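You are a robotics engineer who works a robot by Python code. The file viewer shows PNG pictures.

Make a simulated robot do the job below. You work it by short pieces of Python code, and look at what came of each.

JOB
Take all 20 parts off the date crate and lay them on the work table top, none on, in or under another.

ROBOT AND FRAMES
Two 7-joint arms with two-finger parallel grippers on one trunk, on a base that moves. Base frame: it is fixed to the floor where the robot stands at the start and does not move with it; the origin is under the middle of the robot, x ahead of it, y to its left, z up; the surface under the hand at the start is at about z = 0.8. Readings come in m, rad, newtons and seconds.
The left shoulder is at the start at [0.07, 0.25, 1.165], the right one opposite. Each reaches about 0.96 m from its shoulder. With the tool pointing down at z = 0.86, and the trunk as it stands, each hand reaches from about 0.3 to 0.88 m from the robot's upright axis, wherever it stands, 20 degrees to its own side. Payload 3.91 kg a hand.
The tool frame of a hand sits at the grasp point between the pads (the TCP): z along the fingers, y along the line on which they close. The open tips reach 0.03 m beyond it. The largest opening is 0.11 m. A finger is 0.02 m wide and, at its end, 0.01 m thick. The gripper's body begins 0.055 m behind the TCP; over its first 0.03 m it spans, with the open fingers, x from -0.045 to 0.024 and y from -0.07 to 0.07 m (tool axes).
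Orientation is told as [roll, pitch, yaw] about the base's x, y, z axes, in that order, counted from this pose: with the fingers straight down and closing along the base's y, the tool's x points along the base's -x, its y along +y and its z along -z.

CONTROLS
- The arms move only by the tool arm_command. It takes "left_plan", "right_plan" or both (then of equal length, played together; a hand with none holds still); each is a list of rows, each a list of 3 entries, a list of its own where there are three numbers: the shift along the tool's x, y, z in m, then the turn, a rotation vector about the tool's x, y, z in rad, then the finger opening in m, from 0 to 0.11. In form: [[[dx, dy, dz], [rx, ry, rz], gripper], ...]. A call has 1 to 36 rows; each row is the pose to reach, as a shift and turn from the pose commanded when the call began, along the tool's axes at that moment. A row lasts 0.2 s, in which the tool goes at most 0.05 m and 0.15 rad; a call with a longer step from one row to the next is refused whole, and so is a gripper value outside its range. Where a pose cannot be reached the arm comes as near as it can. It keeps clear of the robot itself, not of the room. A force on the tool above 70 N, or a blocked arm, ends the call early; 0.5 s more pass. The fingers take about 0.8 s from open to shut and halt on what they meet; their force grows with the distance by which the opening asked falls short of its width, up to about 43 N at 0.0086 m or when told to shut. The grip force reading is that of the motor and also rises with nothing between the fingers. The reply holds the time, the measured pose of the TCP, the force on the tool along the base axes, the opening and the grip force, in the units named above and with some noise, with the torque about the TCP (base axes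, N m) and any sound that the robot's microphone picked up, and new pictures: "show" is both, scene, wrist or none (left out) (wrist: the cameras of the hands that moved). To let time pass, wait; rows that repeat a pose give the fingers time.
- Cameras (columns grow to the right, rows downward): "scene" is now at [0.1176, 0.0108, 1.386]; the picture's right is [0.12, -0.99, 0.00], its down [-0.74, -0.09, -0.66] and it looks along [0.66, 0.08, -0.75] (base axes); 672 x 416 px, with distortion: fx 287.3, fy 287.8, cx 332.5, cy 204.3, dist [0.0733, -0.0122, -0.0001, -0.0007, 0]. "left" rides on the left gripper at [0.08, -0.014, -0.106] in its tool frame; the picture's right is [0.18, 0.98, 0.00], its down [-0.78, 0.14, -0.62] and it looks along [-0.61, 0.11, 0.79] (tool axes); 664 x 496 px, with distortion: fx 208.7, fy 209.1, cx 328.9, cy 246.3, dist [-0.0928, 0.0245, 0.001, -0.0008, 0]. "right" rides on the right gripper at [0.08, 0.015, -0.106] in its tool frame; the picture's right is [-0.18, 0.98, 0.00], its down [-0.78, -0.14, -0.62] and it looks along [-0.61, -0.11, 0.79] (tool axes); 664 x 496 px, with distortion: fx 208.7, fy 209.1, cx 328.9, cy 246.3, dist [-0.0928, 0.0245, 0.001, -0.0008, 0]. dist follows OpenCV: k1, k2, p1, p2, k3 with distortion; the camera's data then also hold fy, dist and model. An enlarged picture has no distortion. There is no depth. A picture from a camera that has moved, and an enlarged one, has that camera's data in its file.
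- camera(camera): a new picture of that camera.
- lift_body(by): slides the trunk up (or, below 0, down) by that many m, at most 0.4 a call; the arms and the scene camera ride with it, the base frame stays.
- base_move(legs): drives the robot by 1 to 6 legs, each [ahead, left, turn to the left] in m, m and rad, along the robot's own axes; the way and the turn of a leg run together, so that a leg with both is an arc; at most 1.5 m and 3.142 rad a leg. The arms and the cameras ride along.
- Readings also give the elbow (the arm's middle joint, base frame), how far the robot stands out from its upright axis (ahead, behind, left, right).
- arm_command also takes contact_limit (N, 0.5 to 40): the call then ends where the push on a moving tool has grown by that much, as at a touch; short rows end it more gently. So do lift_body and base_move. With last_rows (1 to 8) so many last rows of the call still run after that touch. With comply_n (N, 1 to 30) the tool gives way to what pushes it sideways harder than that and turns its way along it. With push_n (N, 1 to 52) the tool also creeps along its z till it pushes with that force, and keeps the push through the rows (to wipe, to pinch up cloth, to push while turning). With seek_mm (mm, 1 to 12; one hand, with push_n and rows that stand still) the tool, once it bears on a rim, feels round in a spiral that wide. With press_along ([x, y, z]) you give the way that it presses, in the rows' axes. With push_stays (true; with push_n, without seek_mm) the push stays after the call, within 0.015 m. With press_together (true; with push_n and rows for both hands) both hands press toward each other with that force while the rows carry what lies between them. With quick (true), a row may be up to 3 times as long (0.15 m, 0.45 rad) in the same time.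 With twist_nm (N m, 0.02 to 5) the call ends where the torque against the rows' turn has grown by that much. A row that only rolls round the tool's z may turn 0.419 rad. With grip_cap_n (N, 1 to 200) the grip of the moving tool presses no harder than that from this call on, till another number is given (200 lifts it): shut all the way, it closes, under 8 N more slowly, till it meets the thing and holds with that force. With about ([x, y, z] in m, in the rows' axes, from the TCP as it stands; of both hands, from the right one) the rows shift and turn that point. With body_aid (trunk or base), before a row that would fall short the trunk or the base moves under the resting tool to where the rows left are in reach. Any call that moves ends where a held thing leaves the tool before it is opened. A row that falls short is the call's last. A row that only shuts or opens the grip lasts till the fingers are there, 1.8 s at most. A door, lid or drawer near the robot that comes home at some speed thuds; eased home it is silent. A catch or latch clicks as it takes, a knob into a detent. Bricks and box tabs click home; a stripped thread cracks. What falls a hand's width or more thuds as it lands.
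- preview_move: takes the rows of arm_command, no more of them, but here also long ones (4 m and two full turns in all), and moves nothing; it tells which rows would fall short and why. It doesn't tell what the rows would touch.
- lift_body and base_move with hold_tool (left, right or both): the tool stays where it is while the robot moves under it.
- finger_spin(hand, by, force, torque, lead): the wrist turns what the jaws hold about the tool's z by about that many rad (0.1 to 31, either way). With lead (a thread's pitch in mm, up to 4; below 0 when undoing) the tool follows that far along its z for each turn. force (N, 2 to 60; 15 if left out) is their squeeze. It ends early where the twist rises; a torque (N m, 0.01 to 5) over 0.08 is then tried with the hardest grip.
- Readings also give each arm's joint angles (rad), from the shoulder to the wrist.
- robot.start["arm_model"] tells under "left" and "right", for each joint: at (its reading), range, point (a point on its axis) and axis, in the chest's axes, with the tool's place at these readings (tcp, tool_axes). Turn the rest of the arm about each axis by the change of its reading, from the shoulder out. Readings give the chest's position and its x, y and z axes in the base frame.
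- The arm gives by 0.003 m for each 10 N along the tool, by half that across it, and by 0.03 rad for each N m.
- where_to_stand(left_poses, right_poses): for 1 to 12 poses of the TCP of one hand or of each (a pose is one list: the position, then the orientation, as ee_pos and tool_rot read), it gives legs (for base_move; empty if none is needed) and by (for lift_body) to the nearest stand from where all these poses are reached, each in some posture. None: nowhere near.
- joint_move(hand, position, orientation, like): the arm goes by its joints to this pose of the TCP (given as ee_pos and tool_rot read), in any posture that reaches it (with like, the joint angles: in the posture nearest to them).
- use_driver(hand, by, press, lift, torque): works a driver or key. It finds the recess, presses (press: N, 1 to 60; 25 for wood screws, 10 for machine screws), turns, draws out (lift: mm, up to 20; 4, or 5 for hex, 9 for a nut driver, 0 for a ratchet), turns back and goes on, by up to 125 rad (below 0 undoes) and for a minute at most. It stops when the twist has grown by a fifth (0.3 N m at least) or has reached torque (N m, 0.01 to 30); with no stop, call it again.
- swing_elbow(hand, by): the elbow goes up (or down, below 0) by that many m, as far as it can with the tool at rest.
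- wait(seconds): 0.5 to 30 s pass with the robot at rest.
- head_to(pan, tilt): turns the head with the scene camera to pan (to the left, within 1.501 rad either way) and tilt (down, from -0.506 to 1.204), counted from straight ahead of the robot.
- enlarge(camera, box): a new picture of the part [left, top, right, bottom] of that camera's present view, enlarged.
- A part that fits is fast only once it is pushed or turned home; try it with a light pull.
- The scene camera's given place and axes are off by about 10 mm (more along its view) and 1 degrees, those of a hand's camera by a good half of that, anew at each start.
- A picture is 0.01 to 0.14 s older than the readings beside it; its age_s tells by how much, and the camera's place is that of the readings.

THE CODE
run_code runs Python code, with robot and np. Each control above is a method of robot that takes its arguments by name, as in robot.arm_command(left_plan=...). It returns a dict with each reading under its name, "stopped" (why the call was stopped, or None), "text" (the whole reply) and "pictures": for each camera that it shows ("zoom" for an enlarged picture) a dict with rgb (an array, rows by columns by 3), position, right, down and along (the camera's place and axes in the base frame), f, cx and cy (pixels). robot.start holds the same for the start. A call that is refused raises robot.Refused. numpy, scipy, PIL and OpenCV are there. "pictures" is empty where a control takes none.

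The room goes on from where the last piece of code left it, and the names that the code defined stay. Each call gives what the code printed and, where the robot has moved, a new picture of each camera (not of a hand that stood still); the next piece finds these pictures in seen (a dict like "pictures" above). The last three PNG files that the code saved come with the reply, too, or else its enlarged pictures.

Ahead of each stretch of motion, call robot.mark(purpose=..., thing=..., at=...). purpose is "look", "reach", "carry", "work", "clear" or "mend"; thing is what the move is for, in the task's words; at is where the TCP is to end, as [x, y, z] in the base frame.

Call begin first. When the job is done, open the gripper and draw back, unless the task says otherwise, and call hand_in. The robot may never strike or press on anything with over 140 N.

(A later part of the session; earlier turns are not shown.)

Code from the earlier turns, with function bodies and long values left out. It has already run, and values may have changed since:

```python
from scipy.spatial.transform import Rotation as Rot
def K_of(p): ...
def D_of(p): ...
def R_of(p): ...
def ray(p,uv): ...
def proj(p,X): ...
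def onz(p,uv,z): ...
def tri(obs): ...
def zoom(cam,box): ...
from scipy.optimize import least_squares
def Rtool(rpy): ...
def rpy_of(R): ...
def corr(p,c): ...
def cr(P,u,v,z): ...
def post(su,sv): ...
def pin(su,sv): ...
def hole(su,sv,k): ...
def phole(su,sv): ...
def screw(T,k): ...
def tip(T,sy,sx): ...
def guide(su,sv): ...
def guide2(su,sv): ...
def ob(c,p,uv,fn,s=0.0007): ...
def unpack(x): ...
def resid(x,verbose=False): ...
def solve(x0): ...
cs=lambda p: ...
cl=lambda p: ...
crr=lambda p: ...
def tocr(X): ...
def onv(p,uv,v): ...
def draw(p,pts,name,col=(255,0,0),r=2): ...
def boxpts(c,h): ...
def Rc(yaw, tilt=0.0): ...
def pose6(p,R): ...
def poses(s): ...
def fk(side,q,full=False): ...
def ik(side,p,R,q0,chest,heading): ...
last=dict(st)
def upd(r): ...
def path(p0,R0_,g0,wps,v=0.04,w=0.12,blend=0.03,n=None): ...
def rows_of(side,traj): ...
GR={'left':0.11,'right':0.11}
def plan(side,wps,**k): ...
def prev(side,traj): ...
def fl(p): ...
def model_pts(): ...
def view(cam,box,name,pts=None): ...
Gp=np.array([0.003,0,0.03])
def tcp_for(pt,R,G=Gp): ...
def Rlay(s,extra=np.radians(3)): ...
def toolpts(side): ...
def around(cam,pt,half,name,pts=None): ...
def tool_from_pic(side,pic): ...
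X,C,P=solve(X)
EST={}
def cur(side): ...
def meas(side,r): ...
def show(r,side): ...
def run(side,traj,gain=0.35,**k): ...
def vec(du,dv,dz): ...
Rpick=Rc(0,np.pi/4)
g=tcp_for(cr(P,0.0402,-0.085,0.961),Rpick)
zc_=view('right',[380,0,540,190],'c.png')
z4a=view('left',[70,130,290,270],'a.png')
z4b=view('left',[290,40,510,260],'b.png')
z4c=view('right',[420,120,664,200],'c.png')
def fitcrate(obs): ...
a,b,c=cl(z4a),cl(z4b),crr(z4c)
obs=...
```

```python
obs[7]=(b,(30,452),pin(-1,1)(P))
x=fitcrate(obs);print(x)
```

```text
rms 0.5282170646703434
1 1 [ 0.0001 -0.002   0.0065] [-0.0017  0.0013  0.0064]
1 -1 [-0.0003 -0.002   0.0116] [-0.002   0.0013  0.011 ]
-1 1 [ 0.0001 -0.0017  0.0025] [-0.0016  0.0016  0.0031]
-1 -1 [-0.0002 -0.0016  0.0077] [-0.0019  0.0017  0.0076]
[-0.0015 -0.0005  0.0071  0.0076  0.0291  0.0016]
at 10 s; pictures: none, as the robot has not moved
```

```python
def run(side,traj,gain=0.35,**k):
    r=upd(robot.arm_command(**{side+'_plan':rows_of(side,traj)},**k));GR[side]=traj[-1][2];p,R=show(r,side)
    pc,Rcm,_=traj[-1];err=p-pc;F=np.linalg.norm(r[side+'_ft_force'])
    if r['stopped']: gain=1.0
    elif F>3: gain=0.0
    elif np.linalg.norm(err)>0.006: gain=1.0
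    if np.linalg.norm(err)>0.003: print('   off by',tocr(p)-tocr(pc))
    EST[side]=(pc+gain*err,Rcm@Rot.from_rotvec(gain*Rot.from_matrix(Rcm.T@R).as_rotvec()).as_matrix())
    return r
EST['left']=(g+[0,0,0.0005],Rpick)
tr=[(g+vec(0,0.0005,0.005),Rpick,.01),(g+vec(0,0.002,0.0075),Rpick,.01),(g+vec(0,0.004,0.0075),Rpick,.01),(g+vec(0,0.004,0.0075),Rpick,.01)]
r=run('left',tr)
r=run('left',[(g+vec(0,0.0035,0.005),Rpick,.01),(g+vec(0,0.0025,0.003),Rpick,.01),(g+vec(0,0.001,0.0012),Rpick,.01),(g+vec(0,0.0005,0.0005),Rpick,.01)],contact_limit=8)
z4a=view('left',[70,130,290,270],'a.png');z4b=view('left',[290,40,510,260],'b.png');z4c=view('right',[420,120,664,200],'c.png')
```

```text
left t 10.9 read [ 0.0413 -0.1009  0.9901] cam [ 0.0422 -0.1007  0.9908] rpy [ 0.001 -0.779 -0.002] F(uvz) [-0.6  0.5  2.6] T [-0.01 -0.1   0.02] w 0.0146 gf 22.6 stop None q [ 1.66  0.46 -1.79  2.39 -2.38  1.68 -1.18]
left t 12.1 read [ 0.0402 -0.1035  0.9897] cam [ 0.04   -0.1034  0.9907] rpy [ 0.006 -0.787 -0.005] F(uvz) [0.5 1.8 0.1] T [-0.07  0.04 -0.02] w 0.0146 gf 22.5 stop stopped in row 3 (left hand): the force on the tool changed by as much as was asked; the commanded pose now lies on the row's line, as far along as the tool got q [ 1.66  0.45 -1.79  2.39 -2.39  1.69 -1.17]
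    ["stopped in row 3 (left hand): the force on the tool changed by as much as was asked; the commanded pose now lies on the row's line, as far along as the tool got"]
   off by [-0.0001  0.0001  0.0054]
at 12 s; pictures: scene, a.png, b.png, c.png
```

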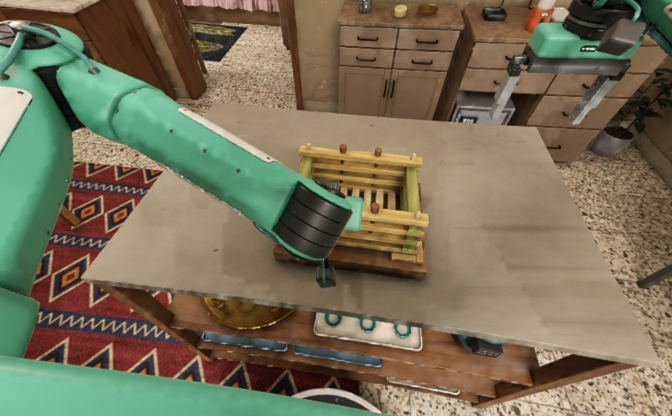

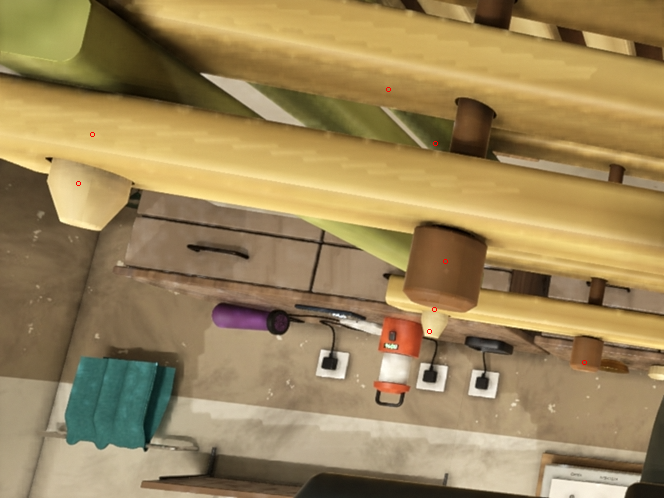

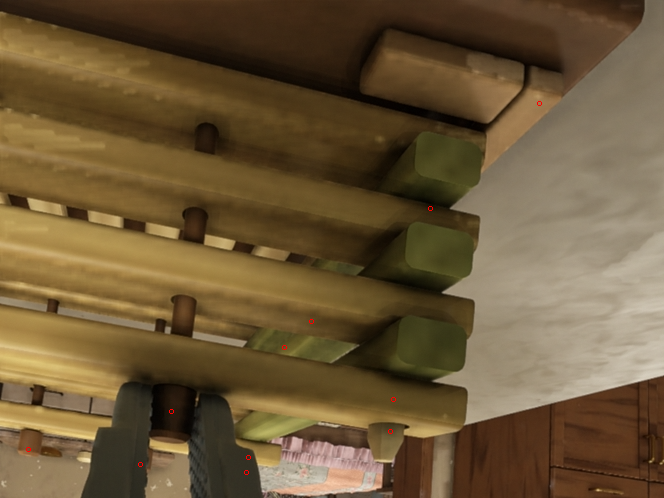

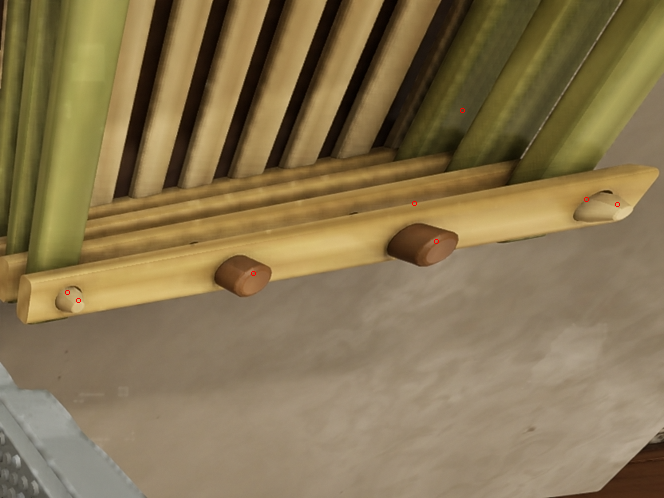

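```python
a,b,c=cl(z4a),cl(z4b),crr(z4c)
obs=[(a,(79,225),post(-1,-1)(P)),(a,(440,303),pin(-1,-1)(P)),(a,(432,337),post(-1,1)(P)),(a,(585,368),pin(-1,1)(P)),(a,(475,108),hole(-1,-1,1)(P)),
(b,(170,438),pin(1,-1)(P)),(b,(384,460),post(1,-1)(P)),(b,(29,453),pin(-1,1)(P)),(b,(184,301),hole(1,-1,1)(P)),(b,(195,214),hole(1,-1,2)(P)),(b,(206,131),hole(1,-1,3)(P)),
(c,(76,307),post(-1,1)(P)),(c,(253,281),pin(-1,1)(P)),(c,(437,249),pin(1,1)(P)),(c,(622,213),post(1,1)(P))]
x=fitcrate(obs);print(x)
print('guide NL',tocr(onz(b,(541,89),0.852)), 'near guide inner top corner',tocr(onz(b,(486,124),0.852)),tocr(onz(b,(362,92),0.852)))
print('head',onv(b,(170,438),-0.08))
za=view('left',[400,40,490,110],'a.png');zb=view('scene',[385,225,440,285],'b.png');zc_=view('right',[380,110,460,190],'c.png')
```

```text
rms 0.43124254206433177
1 1 [ 0.0001 -0.0024  0.0024] [-0.0003  0.0024  0.0027]
1 -1 [ 0.     -0.0022  0.01  ] [-0.0003  0.0026  0.0094]
-1 1 [ 0.0001 -0.0023  0.0016] [-0.0003  0.0025  0.0021]
-1 -1 [ 0.     -0.0021  0.0092] [-0.0003  0.0027  0.0087]
[-0.0019 -0.0004  0.0058 -0.0062  0.0385  0.0004]
guide NL [ 0.1448 -0.1148  0.852 ] near guide inner top corner [ 0.1386 -0.1003  0.852 ] [ 0.0905 -0.1005  0.852 ]
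head [ 0.0413 -0.08    0.9788]
at 12 s; pictures: a.png, b.png, c.png
```

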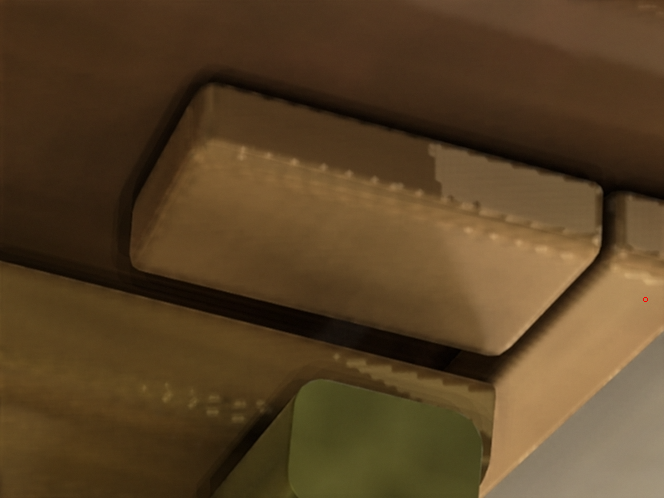

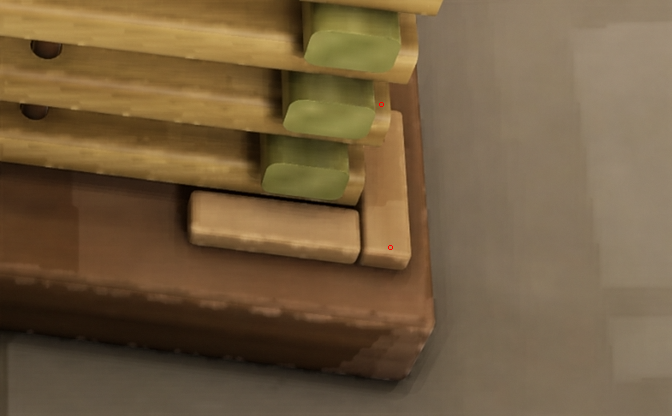

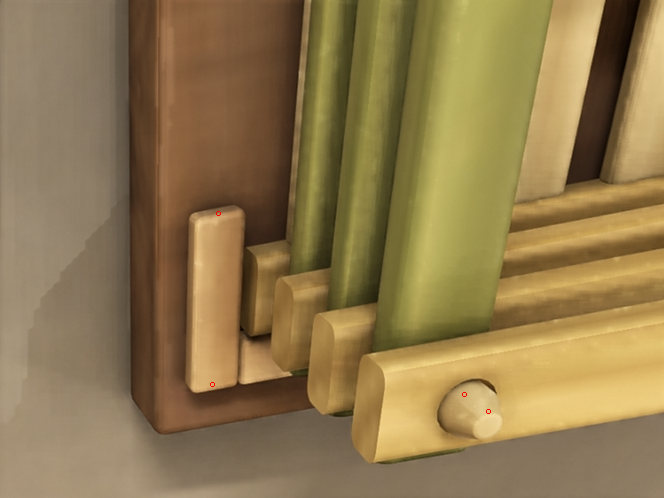

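```python
tr=[(g+vec(0,0.003,0.0075),Rpick,.01),(g+vec(0,0.006,0.008),Rpick,.01),(g+vec(0,0.008,0.0075),Rpick,.01),(g+vec(0,0.008,0.0065),Rpick,.01),(g+vec(0,0.007,0.004),Rpick,.01),(g+vec(0,0.005,0.002),Rpick,.01)]
r=run('left',tr,contact_limit=15)
z4a=view('left',[70,130,290,270],'a.png');z4b=view('left',[290,40,510,260],'b.png')
```

```text
left t 13.6 read [ 0.0395 -0.0984  0.9861] cam [ 0.041  -0.0989  0.9864] rpy [ 0.007 -0.787 -0.005] F(uvz) [ 0.7 -1.2 -2.9] T [-0.03  0.    0.  ] w 0.0146 gf 21.8 stop None q [ 1.66  0.45 -1.8   2.38 -2.4   1.68 -1.18]
at 14 s; pictures: scene, left, a.png, b.png
```

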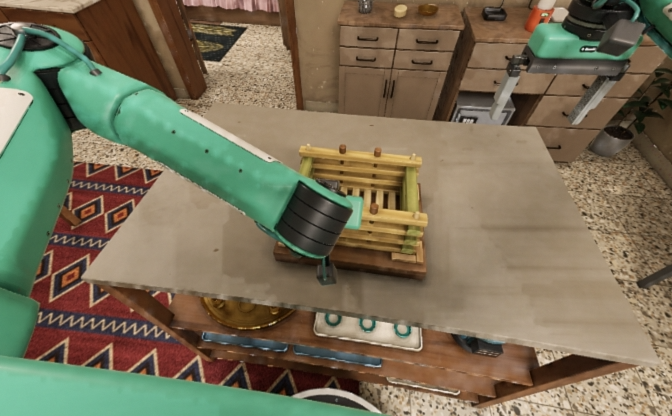

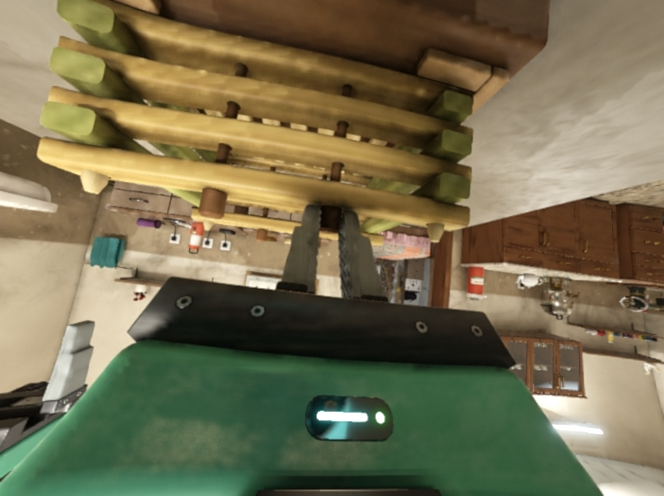

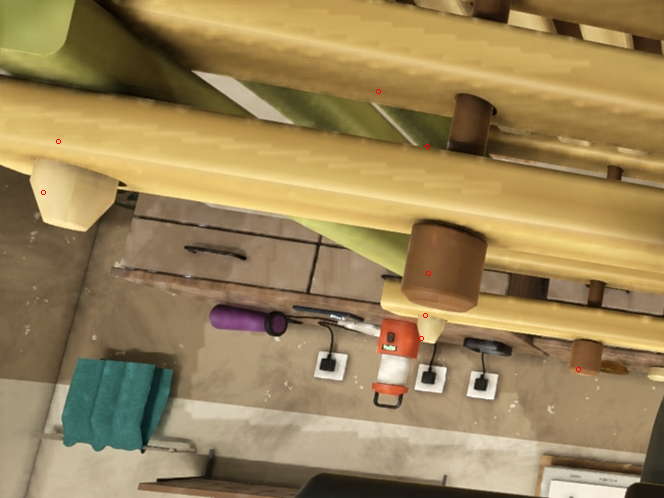

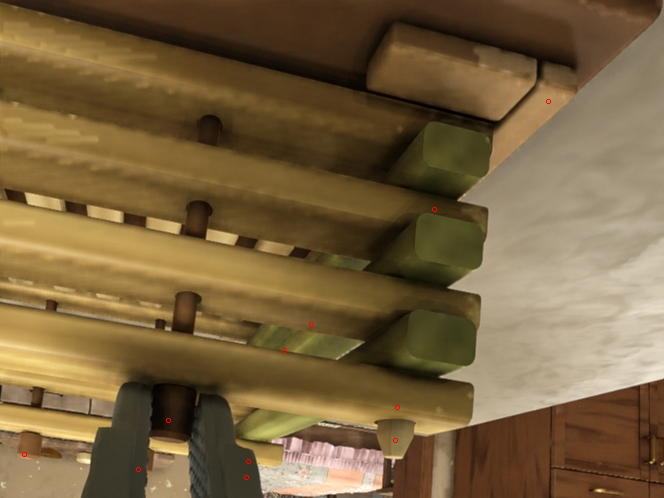

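```python
tr=[(g+vec(0,0.0035,0.0),Rpick,.01),(g+vec(0,0.002,-0.002),Rpick,.01),(g+vec(0,0.0015,-0.003),Rpick,.01)]
r=run('left',tr,contact_limit=8)
z4a=view('left',[70,130,290,270],'a.png');z4b=view('left',[290,40,510,260],'b.png');z4c=view('right',[420,120,664,200],'c.png')
```

```text
left t 14.5 read [ 0.0397 -0.1005  0.9817] cam [ 0.0407 -0.101   0.9832] rpy [-0.001 -0.79   0.001] F(uvz) [-0.8  0.  -1.8] T [0.   0.03 0.  ] w 0.0146 gf 22.3 stop None q [ 1.64  0.45 -1.81  2.39 -2.42  1.68 -1.16]
at 15 s; pictures: scene, left, a.png, b.png, c.png
```

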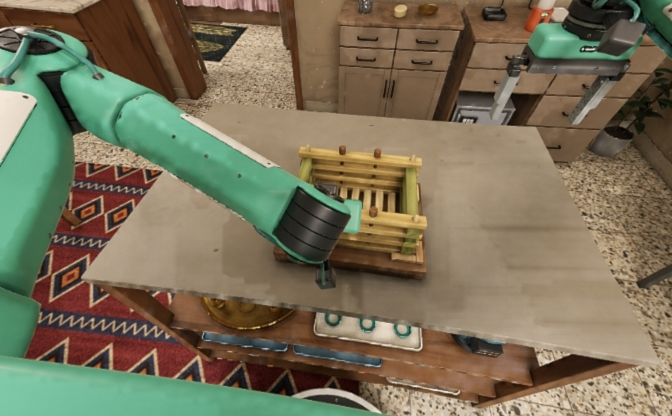

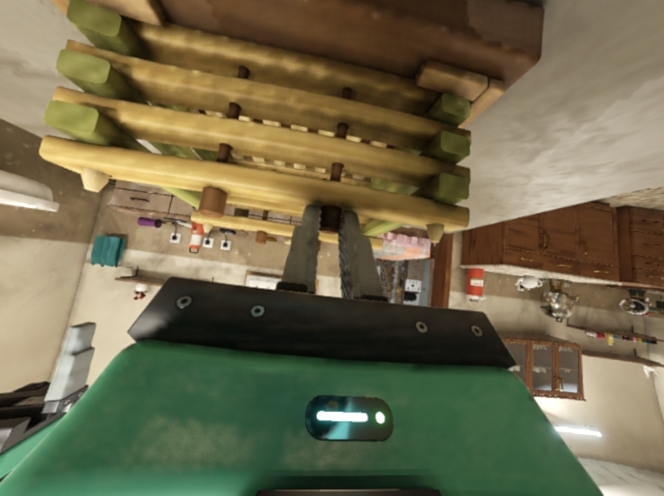

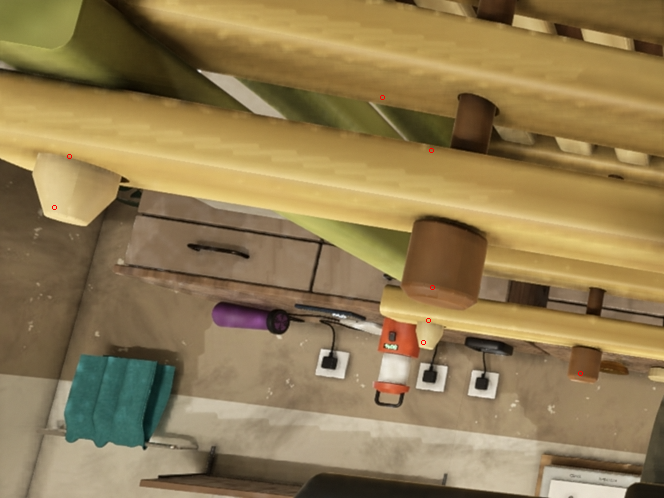

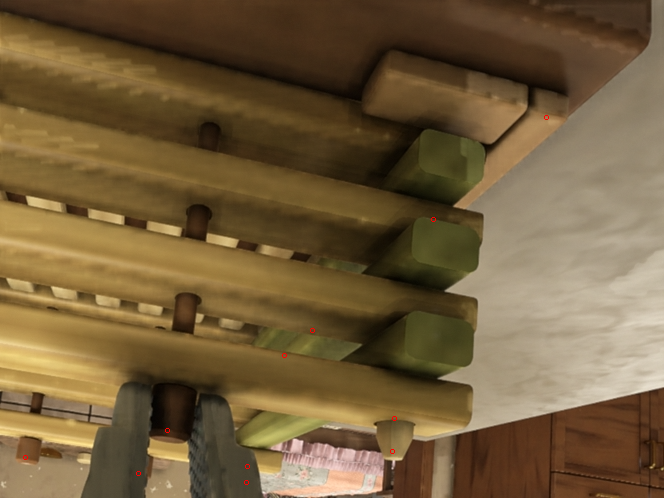

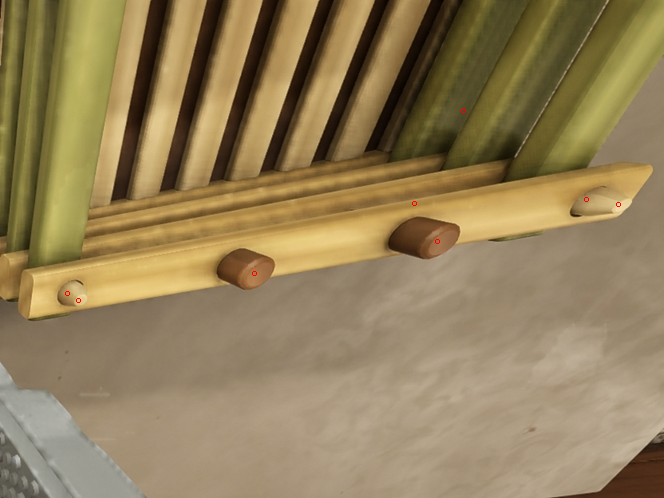

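```python
from scipy.spatial import cKDTree
def grid(x,y,z,st_=0.006):
    a=[np.linspace(l,h,max(2,int(np.ceil((h-l)/st_))+1)) for l,h in(x,y,z)]
    G=np.stack(np.meshgrid(*a,indexing='ij'),-1);m=np.zeros(G.shape[:3],bool)
    m[[0,-1]]=True;m[:,[0,-1]]=True;m[:,:,[0,-1]]=True;return G[m]
def gripper(side,w,fingers=True):
    sy=-1 if side=='left' else 1;L=[]
    if fingers:
        for s in(1,-1):
            for th_,z in((0.01,(0.005,0.03)),(0.017,(-0.055,0.005))):
                L.append(grid((-.01,.01),tuple(sorted((s*w/2,s*(w/2+th_)))),z,.004))
    L+=[grid((-.045,.024),(-.07,.07),(-.085,-.055)),grid((-.048,.033),(-.073,.073),(-.125,-.08)),grid((-.055,.055),(-.055,.055),(-.245,-.125),.01),
        grid((.065,.112),(sy*.016-.02,sy*.016+.02),(-.14,-.096))]
    return np.vstack(L)
def world(pts,p,R): return p+pts@R.T
Bp=np.array([-0.01,0,0.029])
gl=gripper('left',0.015);gr=gripper('right',0.0)
sweep=cKDTree(np.vstack([world(gl,g+[0,0,dz],Rpick) for dz in np.arange(-0.003,0.15,0.008)]))
ch=np.array(last['chest position'])
for yaw in(-90,-110,-125,-140):
  for tilt in(40,50):
    for hu in(-0.008,):
        R=Rc(np.radians(yaw),-np.radians(tilt));p=tcp_for(cr(P,hu,-0.085,0.954),R,Bp)
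        W=world(gr,p,R);d=sweep.query(W)[0].min()
        Wc=np.array([tocr(x) for x in W])
        obst=min(np.linalg.norm(np.c_[np.maximum(np.hypot(Wc[:,0]-u,Wc[:,1]-v)-rr,0),np.maximum(Wc[:,2]-zt,0)],axis=1).min() for u,v,rr,zt in[(-.04,-.085,.008,.971),(-.04,.085,.008,.971),(-.12,-.085,.006,.966),(-.12,.085,.006,.966)])
        q,e,er=ik('right',p,R,np.array(last['right_joint angles']),ch,P['yaw'])
        print(yaw,tilt,hu,'clear left %.3f pins %.3f'%(d,obst),q.round(2),round(e,4))
```

```text
-90 40 -0.008 clear left 0.004 pins 0.007 [ 0.86  0.47 -0.85  2.12 -1.82  1.46 -0.24] 0.0
-90 50 -0.008 clear left 0.014 pins 0.003 [ 0.77  0.53 -0.8   2.13 -1.76  1.29 -0.34] 0.0
-110 40 -0.008 clear left 0.000 pins 0.006 [ 0.58  0.2  -0.59  2.24 -2.26  1.79 -0.06] 0.0
-110 50 -0.008 clear left 0.000 pins 0.001 [ 0.43  0.17 -0.47  2.28 -2.29  1.68 -0.19] 0.0
-125 40 -0.008 clear left 0.000 pins 0.003 [ 0.45  0.   -0.52  2.3  -2.62  1.95 -0.02] 0.0
-125 50 -0.008 clear left 0.000 pins 0.000 [ 0.3  -0.04 -0.44  2.36 -2.66  1.79 -0.17] 0.0
-140 40 -0.008 clear left 0.000 pins 0.002 [ 0.49  0.04 -0.65  2.33 -2.8   1.96  0.25] 0.0
-140 50 -0.008 clear left 0.000 pins 0.000 [ 0.46  0.19 -0.72  2.4  -2.81  1.71  0.34] 0.0
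at 15 s; pictures: none, as the robot has not moved
```

```python
for yaw in(-80,-65,-50):
  for tilt in(35,45):
    for hu in(-0.010,-0.003):
        R=Rc(np.radians(yaw),-np.radians(tilt));p=tcp_for(cr(P,hu,-0.085,0.954),R,Bp)
        W=world(gr,p,R);d=sweep.query(W)[0].min()
        Wc=np.array([tocr(x) for x in W])
        obst=min(np.linalg.norm(np.c_[np.maximum(np.hypot(Wc[:,0]-u,Wc[:,1]-v)-rr,0),np.maximum(Wc[:,2]-zt,0)],axis=1).min() for u,v,rr,zt in[(-.04,-.085,.008,.971),(-.04,.085,.008,.971),(-.12,-.085,.006,.966),(-.12,.085,.006,.966)])
        q,e,er=ik('right',p,R,np.array(last['right_joint angles']),ch,P['yaw'])
        print(yaw,tilt,hu,'clear left %.3f pins %.3f'%(d,obst),q.round(2),round(e,4))
```

```text
-80 35 -0.01 clear left 0.003 pins 0.008 [ 1.02  0.5  -0.99  2.04 -1.67  1.46 -0.38] 0.0
-80 35 -0.003 clear left 0.001 pins 0.014 [ 1.01  0.47 -0.99  2.04 -1.68  1.47 -0.37] 0.0
-80 45 -0.01 clear left 0.016 pins 0.003 [ 0.96  0.57 -0.97  2.05 -1.58  1.29 -0.48] 0.0
-80 45 -0.003 clear left 0.010 pins 0.008 [ 0.95  0.55 -0.97  2.04 -1.6   1.3  -0.47] 0.0
-65 35 -0.01 clear left 0.001 pins 0.006 [ 1.13  0.5  -1.1   1.95 -1.48  1.45 -0.66] 0.0
-65 35 -0.003 clear left 0.001 pins 0.011 [ 1.12  0.48 -1.1   1.94 -1.49  1.45 -0.65] 0.0
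-65 45 -0.01 clear left 0.015 pins 0.002 [ 1.09  0.56 -1.1   1.93 -1.35  1.31 -0.78] 0.0
-65 45 -0.003 clear left 0.008 pins 0.006 [ 1.08  0.54 -1.1   1.92 -1.36  1.32 -0.77] 0.0
-50 35 -0.01 clear left 0.001 pins 0.003 [ 1.19  0.46 -1.16  1.85 -1.34  1.52 -0.93] 0.0
-50 35 -0.003 clear left 0.001 pins 0.008 [ 1.19  0.45 -1.16  1.84 -1.35  1.52 -0.93] 0.0
-50 45 -0.01 clear left 0.015 pins 0.000 [ 1.15  0.5  -1.15  1.8  -1.21  1.44 -1.04] 0.0
-50 45 -0.003 clear left 0.008 pins 0.004 [ 1.15  0.49 -1.15  1.8  -1.22  1.44 -1.03] 0.0
at 15 s; pictures: none, as the robot has not moved
```

```python
sweep2=cKDTree(np.vstack([world(gl,g+[0,0,dz],Rpick) for dz in np.arange(-0.003,0.026,0.004)]))
for yaw in(-90,-80,-65,-50):
  for tilt in(40,47):
    for hu in(-0.005,):
        R=Rc(np.radians(yaw),-np.radians(tilt));p=tcp_for(cr(P,hu,-0.085,0.954),R,Bp)
        W=world(gr,p,R);dd=sweep2.query(W)[0];d1=sweep.query(W)[0]
        Wc=np.array([tocr(x) for x in W])
        obst=min(np.linalg.norm(np.c_[np.maximum(np.hypot(Wc[:,0]-u,Wc[:,1]-v)-rr,0),np.maximum(Wc[:,2]-zt,0)],axis=1).min() for u,v,rr,zt in[(-.04,-.085,.008,.971),(-.04,.085,.008,.971),(-.12,-.085,.006,.966),(-.12,.085,.006,.966)])
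        print(yaw,tilt,hu,'clear first %.3f all %.3f pins %.3f'%(dd.min(),d1.min(),obst),gr[dd.argmin()],gr[d1.argmin()])
```

```text
-90 40 -0.005 clear first 0.003 all 0.003 pins 0.010 [ 0.024 -0.07  -0.055] [ 0.024 -0.07  -0.055]
-90 47 -0.005 clear first 0.012 all 0.012 pins 0.006 [ 0.024 -0.07  -0.055] [ 0.024 -0.07  -0.055]
-80 40 -0.005 clear first 0.010 all 0.009 pins 0.010 [ 0.024  -0.0408 -0.055 ] [ 0.112 -0.004 -0.096]
-80 47 -0.005 clear first 0.012 all 0.012 pins 0.006 [0.01 0.01 0.03] [0.01 0.01 0.03]
-65 40 -0.005 clear first 0.009 all 0.009 pins 0.007 [0.01 0.01 0.03] [0.01 0.01 0.03]
-65 47 -0.005 clear first 0.011 all 0.011 pins 0.004 [0.01 0.01 0.03] [0.01 0.01 0.03]
-50 40 -0.005 clear first 0.009 all 0.007 pins 0.005 [0.01 0.01 0.03] [ 0.112   0.0189 -0.096 ]
-50 47 -0.005 clear first 0.010 all 0.010 pins 0.002 [0.01 0.01 0.03] [0.01 0.01 0.03]
at 15 s; pictures: none, as the robot has not moved
```

```python
def crate_boxes(nlong=(3,3),ngreen=(3,3),pins=((1,1),(1,-1),(-1,1),(-1,-1)),posts=((1,1),(1,-1),(-1,1),(-1,-1))):
    B=[('table',(-.56,.56),(-.22,.48),(0,.80)),('jig',(-.165,.165),(-.135,.135),(.8,.841)),('floor',(-.157,.157),(-.115,.115),(.84,.857))]
    for n,sv in zip(nlong,(-1,1)):
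        if n: B.append(('long%d'%sv,(-.14,.14),(sv*.085-.012,sv*.085+.012),(.857,.857+.032*n)))
    for n,su in zip(ngreen,(1,-1)):
        if n: B.append(('green%d'%su,(su*.12-.012,su*.12+.012),(-.105,.105),(.857,.841+.032*n)))
    for su,sv in pins: B.append(('pin%d%d'%(su,sv),(su*.04-.008,su*.04+.008),(sv*.085-.008,sv*.085+.008),(.95,.971)))
    for su,sv in posts: B.append(('post%d%d'%(su,sv),(su*.12-.006,su*.12+.006),(sv*.085-.006,sv*.085+.006),(.85,.966)))
    return B
LAID=[]
def tocrN(W):
    c,s=np.cos(P['yaw']),np.sin(P['yaw']);d=W-[P['cx'],P['cy'],0];return np.c_[-s*d[:,0]+c*d[:,1],c*d[:,0]+s*d[:,1],d[:,2]]
def dense(side,traj):
    pr=[(*cur(side),GR[side])]+list(traj);o=[]
    for a,b in zip(pr[:-1],pr[1:]):
        o+=[((a[0]+b[0])/2,Rot.from_matrix([a[1],b[1]]).mean().as_matrix(),(a[2]+b[2])/2),b]
    return o
def check(side,traj,B,held=None,other=True,skip=0):
    res={};oth='left' if side=='right' else 'right'
    tree=cKDTree(world(gripper(oth,max(GR[oth],0.0)),*cur(oth)))
    for k,(p,R,w) in enumerate(dense(side,traj)):
        if k<2*skip: continue
        for nm,pts in(('hand',gripper(side,w)),('held',held)):
            if pts is None: continue
            W=world(pts,p,R);Wc=tocrN(W)
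            for b in B+LAID:
                lo=np.array([b[1][0],b[2][0],b[3][0]]);hi=np.array([b[1][1],b[2][1],b[3][1]])
                d=np.linalg.norm(np.maximum(np.maximum(lo-Wc,Wc-hi),0),axis=1).min();key=nm+'-'+b[0]
                if d<res.get(key,(9,))[0]: res[key]=(d,k/2)
            if other:
                d=tree.query(W)[0].min();key=nm+'-other'
                if d<res.get(key,(9,))[0]: res[key]=(d,k/2)
    print('rows',len(traj),{k:(round(float(v[0]),3),v[1]) for k,v in sorted(res.items(),key=lambda a:a[1][0]) if v[0]<0.03})
Rh=Rc(np.radians(-75),-np.radians(45));ph=tcp_for(cr(P,-0.005,-0.085,0.954),Rh,Bp)
tr=plan('right',[(ph+vec(-0.06,0.015,0.06),Rh,0.0),(ph+vec(0,0,0.012),Rh,0.0)])
check('right',tr,crate_boxes());prev('right',tr)
```

```text
rows 16 {'hand-other': (0.01, 15.5), 'hand-long-1': (0.012, 15.5), 'hand-pin-1-1': (0.012, 14.5), 'hand-pin1-1': (0.022, 15.5)}
every row is in reach
at 15 s; pictures: scene
```

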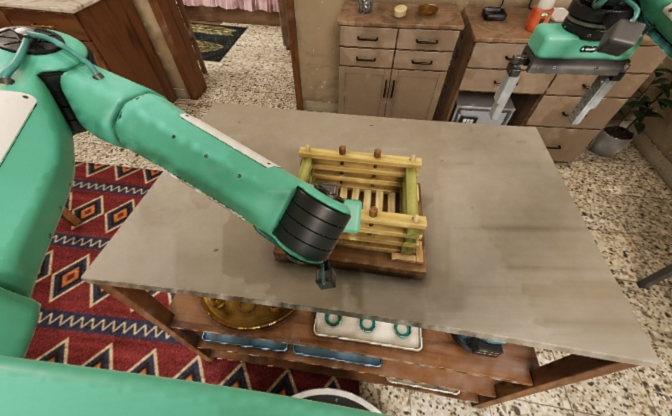

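```python
robot.mark(purpose='reach',thing='near top rail, to hold the date crate down',at=fl(ph))
r=run('right',tr,show='both');show(r,'left')
z=around('right',cr(P,0,-0.085,0.96),110,'a.png')
```

```text
right t 18.9 read [-0.018  -0.0826  0.9927] cam [-0.0194 -0.0808  0.9942] rpy [-0.001  0.787 -1.312] F(uvz) [-0.7 -0.5 -0.1] T [-0.05 -0.02  0.03] w 0.0 gf 33.2 stop None q [ 1.36  0.65 -1.4   1.96 -1.27  1.03 -0.64]
left t 18.9 read [ 0.0402 -0.1006  0.9817] cam [ 0.0407 -0.1016  0.9823] rpy [-0.004 -0.784  0.003] F(uvz) [-0.7 -0.1  0.3] T [-0.03 -0.06  0.  ] w 0.0146 gf 22.3 stop None q [ 1.64  0.45 -1.8   2.39 -2.4   1.68 -1.17]
at 19 s; pictures: scene, right, a.png
```

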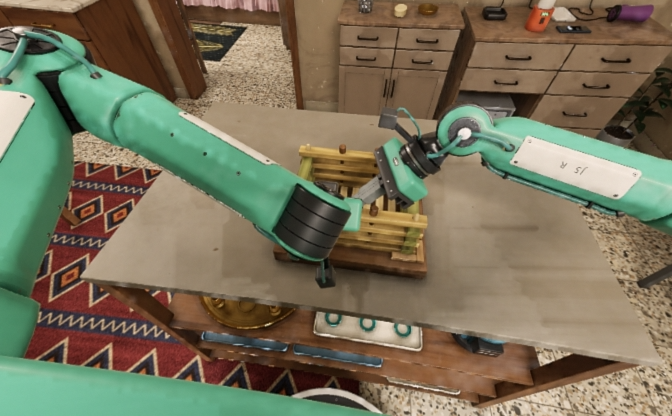

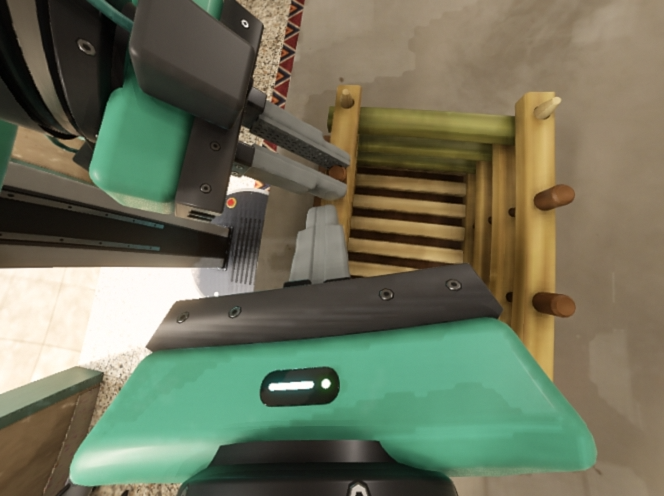

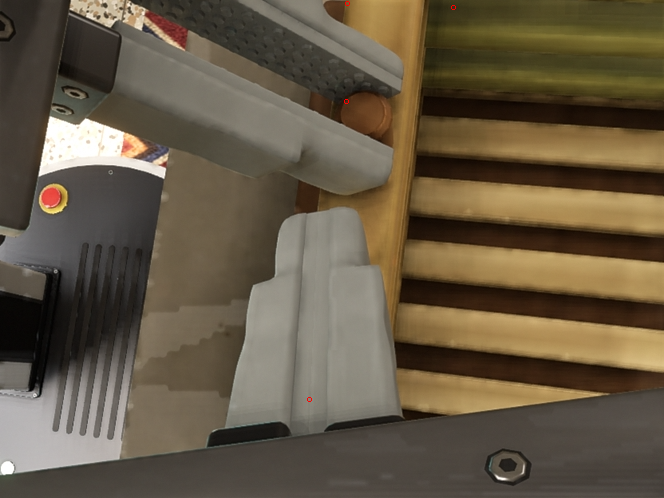

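```python
robot.mark(purpose='work',thing='hold the date crate down',at=fl(ph))
def hold(side,p,R,n=30):
    dn=[float(a) for a in cur(side)[1].T@np.array([0,0,-1.])]
    p0=cur(side)[0]
    return run(side,[((p0+p)/2,R,0.0),(p,R,0.0),(p,R,0.0),(p,R,0.0)],push_n=n,press_along=dn,push_stays=True)
r=hold('right',ph+vec(0,0.003,0.002),Rh);show(r,'left')
z=around('right',cr(P,0,-0.085,0.96),110,'a.png')
```

```text
right t 19.9 read [-0.0184 -0.0795  0.9808] cam [-0.0182 -0.0783  0.9805] rpy [ 0.01   0.804 -1.302] F(uvz) [-0.2 -0.4 29.1] T [0.15 0.4  0.01] w 0.0 gf 33.4 stop None q [ 1.32  0.65 -1.4   1.94 -1.28  1.01 -0.69]
left t 19.9 read [ 0.041  -0.1036  0.9822] cam [ 0.0401 -0.1039  0.9813] rpy [-0.004 -0.787  0.002] F(uvz) [-0.1  0.3  0.5] T [-0.09 -0.09 -0.03] w 0.0146 gf 22.4 stop None q [ 1.64  0.45 -1.8   2.38 -2.41  1.68 -1.17]
at 20 s; pictures: scene, right, a.png
```

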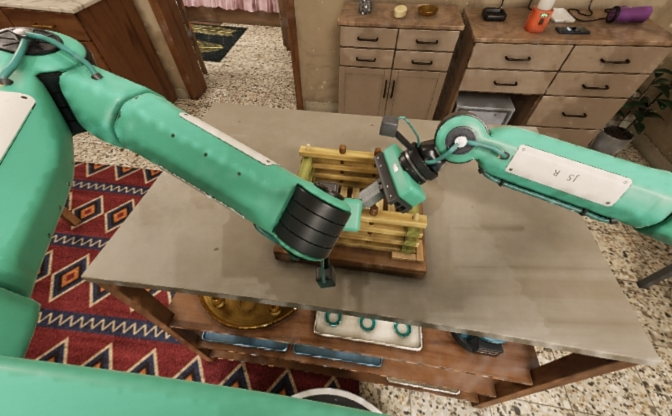

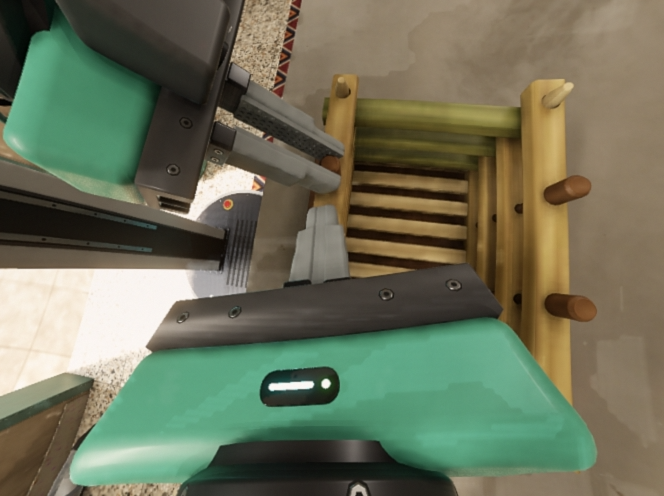

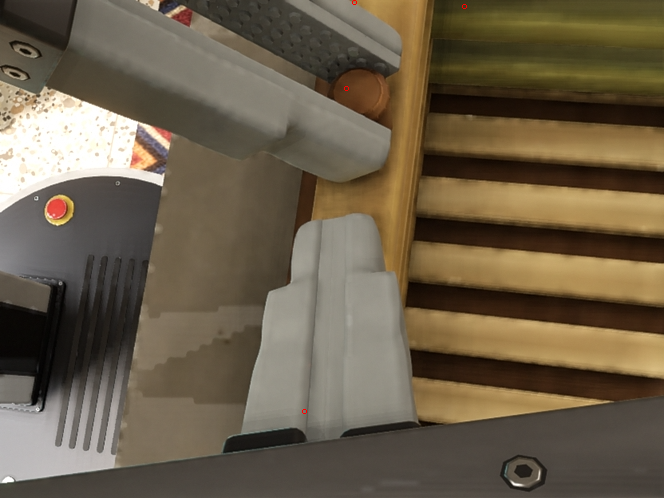

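```python
robot.mark(purpose='work',thing='pull the near left pin',at=fl(EST['left'][0]+[0,0,0.025]))
p0,Rl=cur('left')
tr=[(p0,Rl,0.0)]+[(p0+[0,0,dz],Rl,0.0) for dz in(0.003,0.007,0.011,0.015,0.020,0.025)]
r=run('left',tr,contact_limit=28,show='both');show(r,'right')
z=around('left',cr(P,0.02,-0.085,0.95),130,'a.png')
```

```text
left t 22.8 read [ 0.0412 -0.1024  1.0049] cam [ 0.0408 -0.1026  1.0058] rpy [-0.004 -0.786  0.002] F(uvz) [ 0.  -0.6 -0.1] T [0.03 0.04 0.04] w 0.0143 gf 43.1 stop None q [ 1.68  0.46 -1.75  2.39 -2.34  1.69 -1.2 ]
    ['heard: pop']
right t 22.8 read [-0.0178 -0.0783  0.9793] cam [-0.0189 -0.0765  0.9793] rpy [ 0.015  0.809 -1.303] F(uvz) [ 0.2  0.5 29.7] T [ 0.09  0.44 -0.05] w 0.0 gf 33.1 stop None q [ 1.32  0.65 -1.4   1.94 -1.28  1.   -0.69]
    ['heard: pop']
at 23 s; pictures: scene, left, a.png
```

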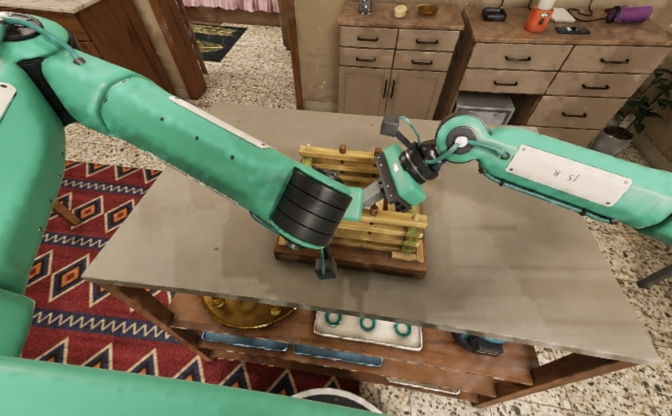

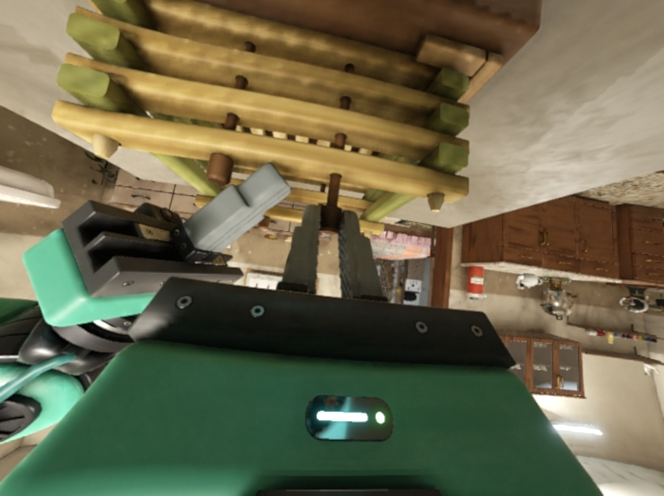

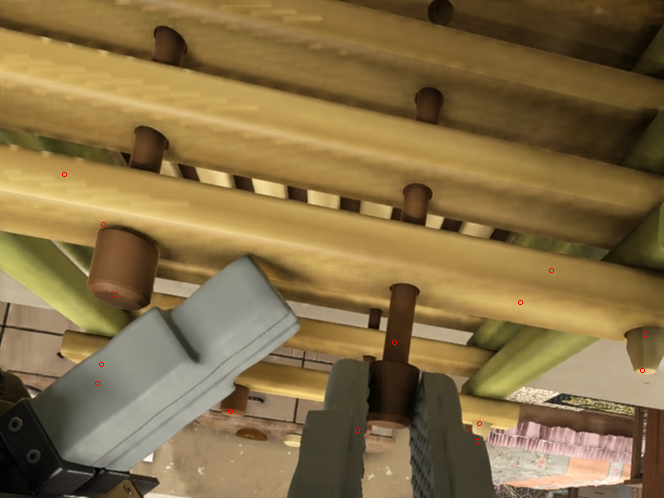

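```python
def rodpts(R,G,up,down,rad):
    d=R.T@np.array([0,0,-1.]);e=np.cross(d,[0,1,0])
    return np.array([G+d*s+rad(s)*(np.cos(a)*e+np.sin(a)*np.array([0,1,0])) for s in np.arange(-up,down+1e-6,0.004) for a in np.arange(0,6.28,0.785)])
pinheld=rodpts(Rpick,Gp,0.012,0.118,lambda s:0.008 if s<0.007 else 0.004)
p0,Rl=cur('left');top=np.array([p0[0],p0[1],g[2]+0.135])
lay=tcp_for(cr(P,0.495,-0.125,0.8015+0.0105),Rlay(1))
robot.mark(purpose='carry',thing='near left pin',at=fl(lay))
r=run('left',plan('left',[(top,Rl,0.0)],v=0.02),show='wrist')
tr=plan('left',[(top+vec(0.07,0,0.01),Rl,0.0),(lay+vec(-0.02,0,0.09),Rlay(1),0.0),(lay+[0,0,0.015],Rlay(1),0.0)])
check('left',tr,crate_boxes(pins=((1,1),(-1,1),(-1,-1))),held=pinheld);prev('left',tr)
z=around('left',cr(P,0.04,-0.085,1.03),130,'a.png',world(pinheld[::3],*cur('left')))
```

```text
left t 24.8 read [ 0.0406 -0.1024  1.118 ] cam [ 0.0404 -0.1024  1.119 ] rpy [-0.001 -0.787  0.001] F(uvz) [ 0.   0.  -0.5] T [-0.05  0.03 -0.04] w 0.0143 gf 43.0 stop None q [ 1.85  0.49 -1.52  2.36 -2.03  1.74 -1.31]
rows 23 {'held-post1-1': (0.007, 3.5), 'held-long-1': (0.011, 4.5), 'held-table': (0.017, 22.5), 'hand-table': (0.018, 22.5), 'held-green1': (0.025, 5.0)}
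every row is in reach
at 25 s; pictures: scene, left, a.png
```

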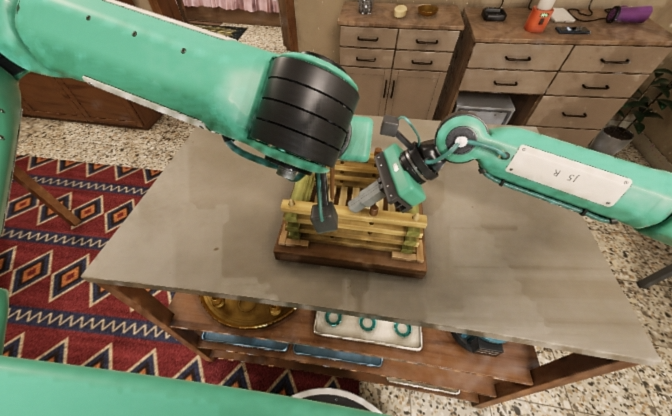

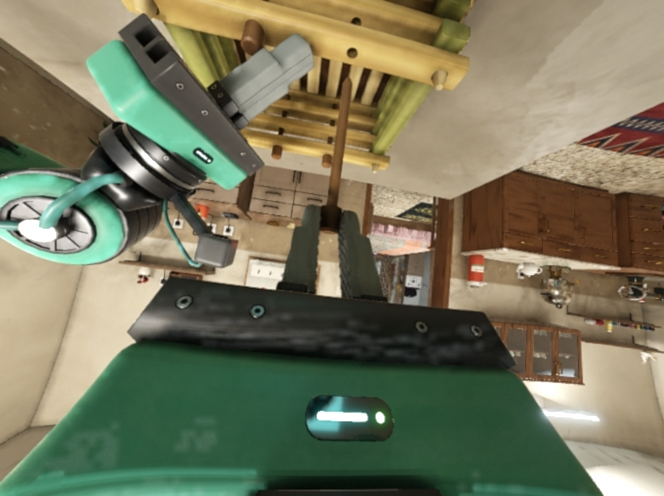

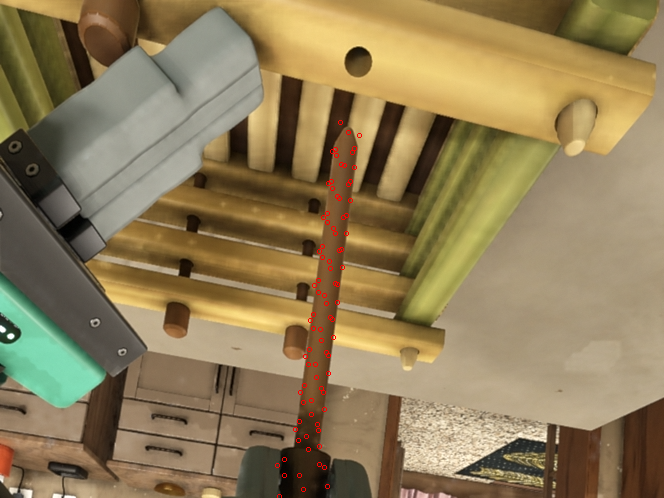

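```python
def sl(Ra,Rb,f): return Ra@Rot.from_rotvec(f*Rot.from_matrix(Ra.T@Rb).as_rotvec()).as_matrix()
def pad(t,n): return list(t)+[t[-1]]*(n-len(t))
def after(side,traj,r,gain=0.35):
    GR[side]=traj[-1][2];p,R=show(r,side)
    pc,Rcm,_=traj[-1];err=p-pc;F=np.linalg.norm(r[side+'_ft_force'])
    if r['stopped']: gain=1.0
    elif F>3: gain=0.0
    elif np.linalg.norm(err)>0.003: gain=1.0
    if np.linalg.norm(err)>0.003: print('   off by',tocr(p)-tocr(pc))
    EST[side]=(pc+gain*err,sl(Rcm,R,gain))
def run(side,traj,**k):
    r=upd(robot.arm_command(**{side+'_plan':rows_of(side,traj)},**k));after(side,traj,r);return r
def run2(tl,trr,**k):
    n=max(len(tl),len(trr));tl=pad(tl,n);trr=pad(trr,n)
    r=upd(robot.arm_command(left_plan=rows_of('left',tl),right_plan=rows_of('right',trr),**k));after('left',tl,r);after('right',trr,r);return r
def check2(tl,trr):
    n=max(len(tl),len(trr));best=(9,0)
    for k,(a,b) in enumerate(zip(dense('left',pad(tl,n)),dense('right',pad(trr,n)))):
        d=cKDTree(world(gripper('left',a[2]),a[0],a[1])).query(world(gripper('right',b[2]),b[0],b[1]))[0].min();best=min(best,(d,k/2))
    print('hands apart',best)
p0,Rl=cur('left')
tl=plan('left',[(p0+vec(0.04,0,0.025),sl(Rl,Rlay(1),0.1),0.0),(p0+vec(0.25,-0.01,-0.02),sl(Rl,Rlay(1),0.62),0.0),(lay+vec(-0.01,0,0.06),Rlay(1),0.0),(lay+[0,0,0.012],Rlay(1),0.0)])
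B=crate_boxes(pins=((1,1),(-1,1),(-1,-1)))
check('left',tl,B,held=pinheld,other=False)
phF=tcp_for(cr(P,-0.005,0.085,0.954),Rh,Bp)
pr=cur('right')[0]
trr=plan('right',[(pr+vec(-0.003,0,0.045),Rh,0.0),(phF+vec(-0.003,0,0.047),Rh,0.0),(phF+vec(0,0,0.026),Rh,0.0)],v=0.025,blend=0.02)
check('right',trr,B,other=False,skip=1);check2(tl,trr)
print(robot.preview_move(left_plan=rows_of('left',tl),right_plan=rows_of('right',pad(trr,len(tl))))['text'])
```

```text
rows 21 {'held-table': (0.014, 20.5), 'hand-table': (0.015, 20.5), 'held-long-1': (0.03, 0.0)}
rows 11 {'hand-pin-1-1': (0.021, 1.0), 'hand-long-1': (0.024, 1.0), 'hand-pin-11': (0.024, 10.5), 'hand-long1': (0.026, 10.5)}
hands apart (np.float64(0.03904656829808973), 0.0)
every row is in reach
at 25 s; pictures: scene
```

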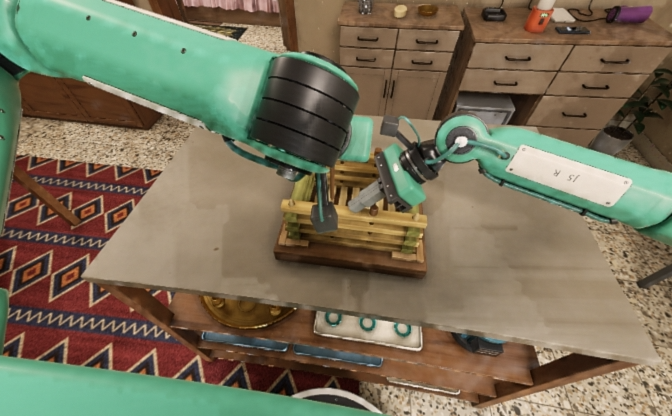

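```python
robot.mark(purpose='carry',thing='near left pin',at=fl(lay))
r=run2(tl,trr,show='both')
z=around('scene',cr(P,0.44,-0.125,0.82),70,'a.png',world(pinheld[::3],*cur('left')))
```

```text
left t 30.1 read [ 0.5168 -0.1257  0.8442] cam [ 0.5183 -0.1266  0.8445] rpy [0.002 0.728 1.572] F(uvz) [ 0.6 -0.8 -1. ] T [-0.    0.01  0.04] w 0.0143 gf 42.7 stop None q [ 1.05  1.52 -1.52  1.54 -0.78  1.21 -1.88]
right t 30.1 read [-0.0178  0.0875  0.9909] cam [-0.0175  0.0889  0.992 ] rpy [-0.     0.786 -1.311] F(uvz) [ 0.2  0.  -0.2] T [ 0.02 -0.03  0.04] w 0.0 gf 33.0 stop None q [ 1.37  0.43 -1.33  1.34 -1.14  1.24 -1.03]
   off by [ 0.0003 -0.0003 -0.0161]
at 30 s; pictures: scene, right, left, a.png
```

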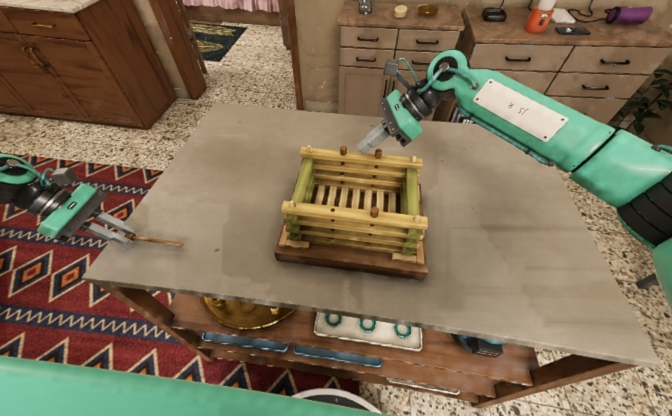

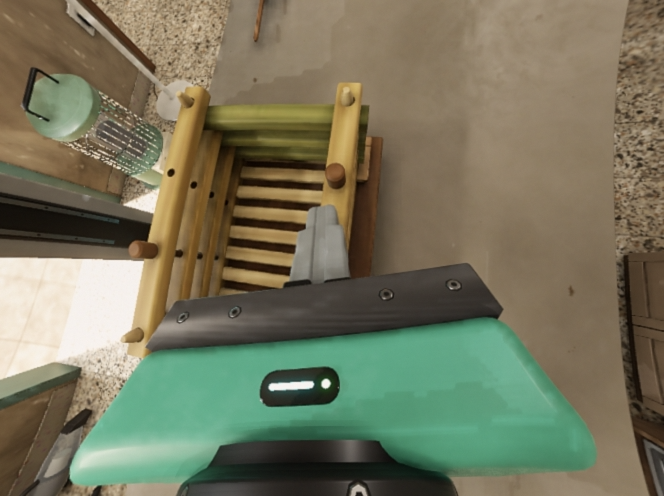

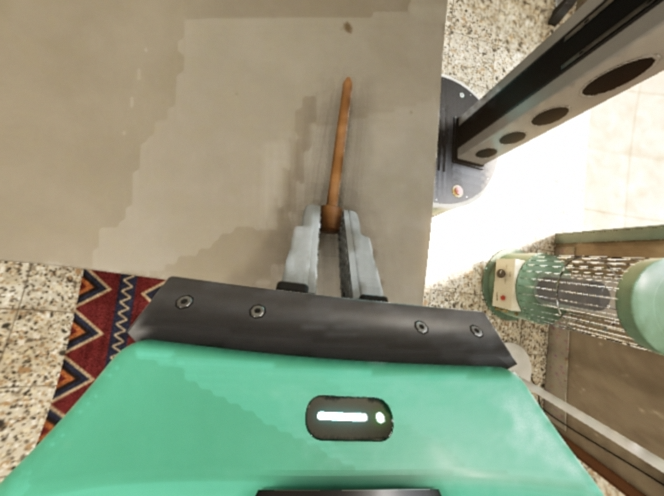

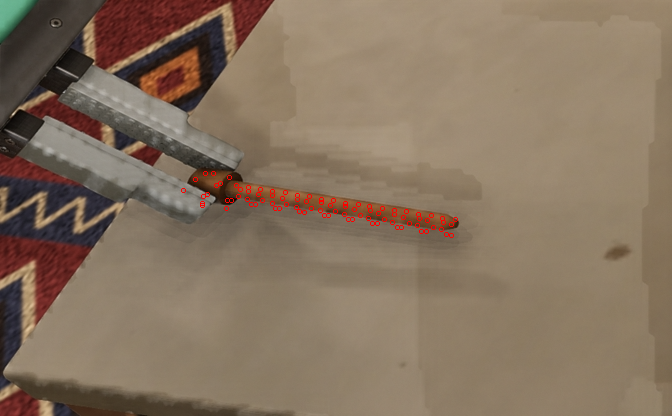

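```python
Rl=Rlay(1)
r=run('left',[(lay+[0,0,dz],Rl,0.0) for dz in(0.007,0.003,0.001,-0.001,-0.003,-0.005)],contact_limit=3,show='wrist')
p,R=cur('left');print('B z',(p+R@Bp)[2],'G z',(p+R@Gp)[2])
z=around('scene',cr(P,0.44,-0.125,0.82),70,'a.png',world(pinheld[::30],*cur('left')))
```

```text
left t 32.0 read [ 0.5171 -0.1251  0.8296] cam [ 0.5183 -0.124   0.8306] rpy [0.002 0.728 1.572] F(uvz) [ 0.  -0.2 -0.4] T [-0.01  0.03  0.  ] w 0.0143 gf 42.6 stop stopped in row 6 (left hand): the force on the tool changed by as much as was asked; the commanded pose now lies on the row's line, as far along as the tool got q [ 1.03  1.5  -1.53  1.52 -0.77  1.19 -1.91]
    ["stopped in row 6 (left hand): the force on the tool changed by as much as was asked; the commanded pose now lies on the row's line, as far along as the tool got"]
B z 0.8018067377325203 G z 0.8097066237499941
at 32 s; pictures: scene, left, a.png
```

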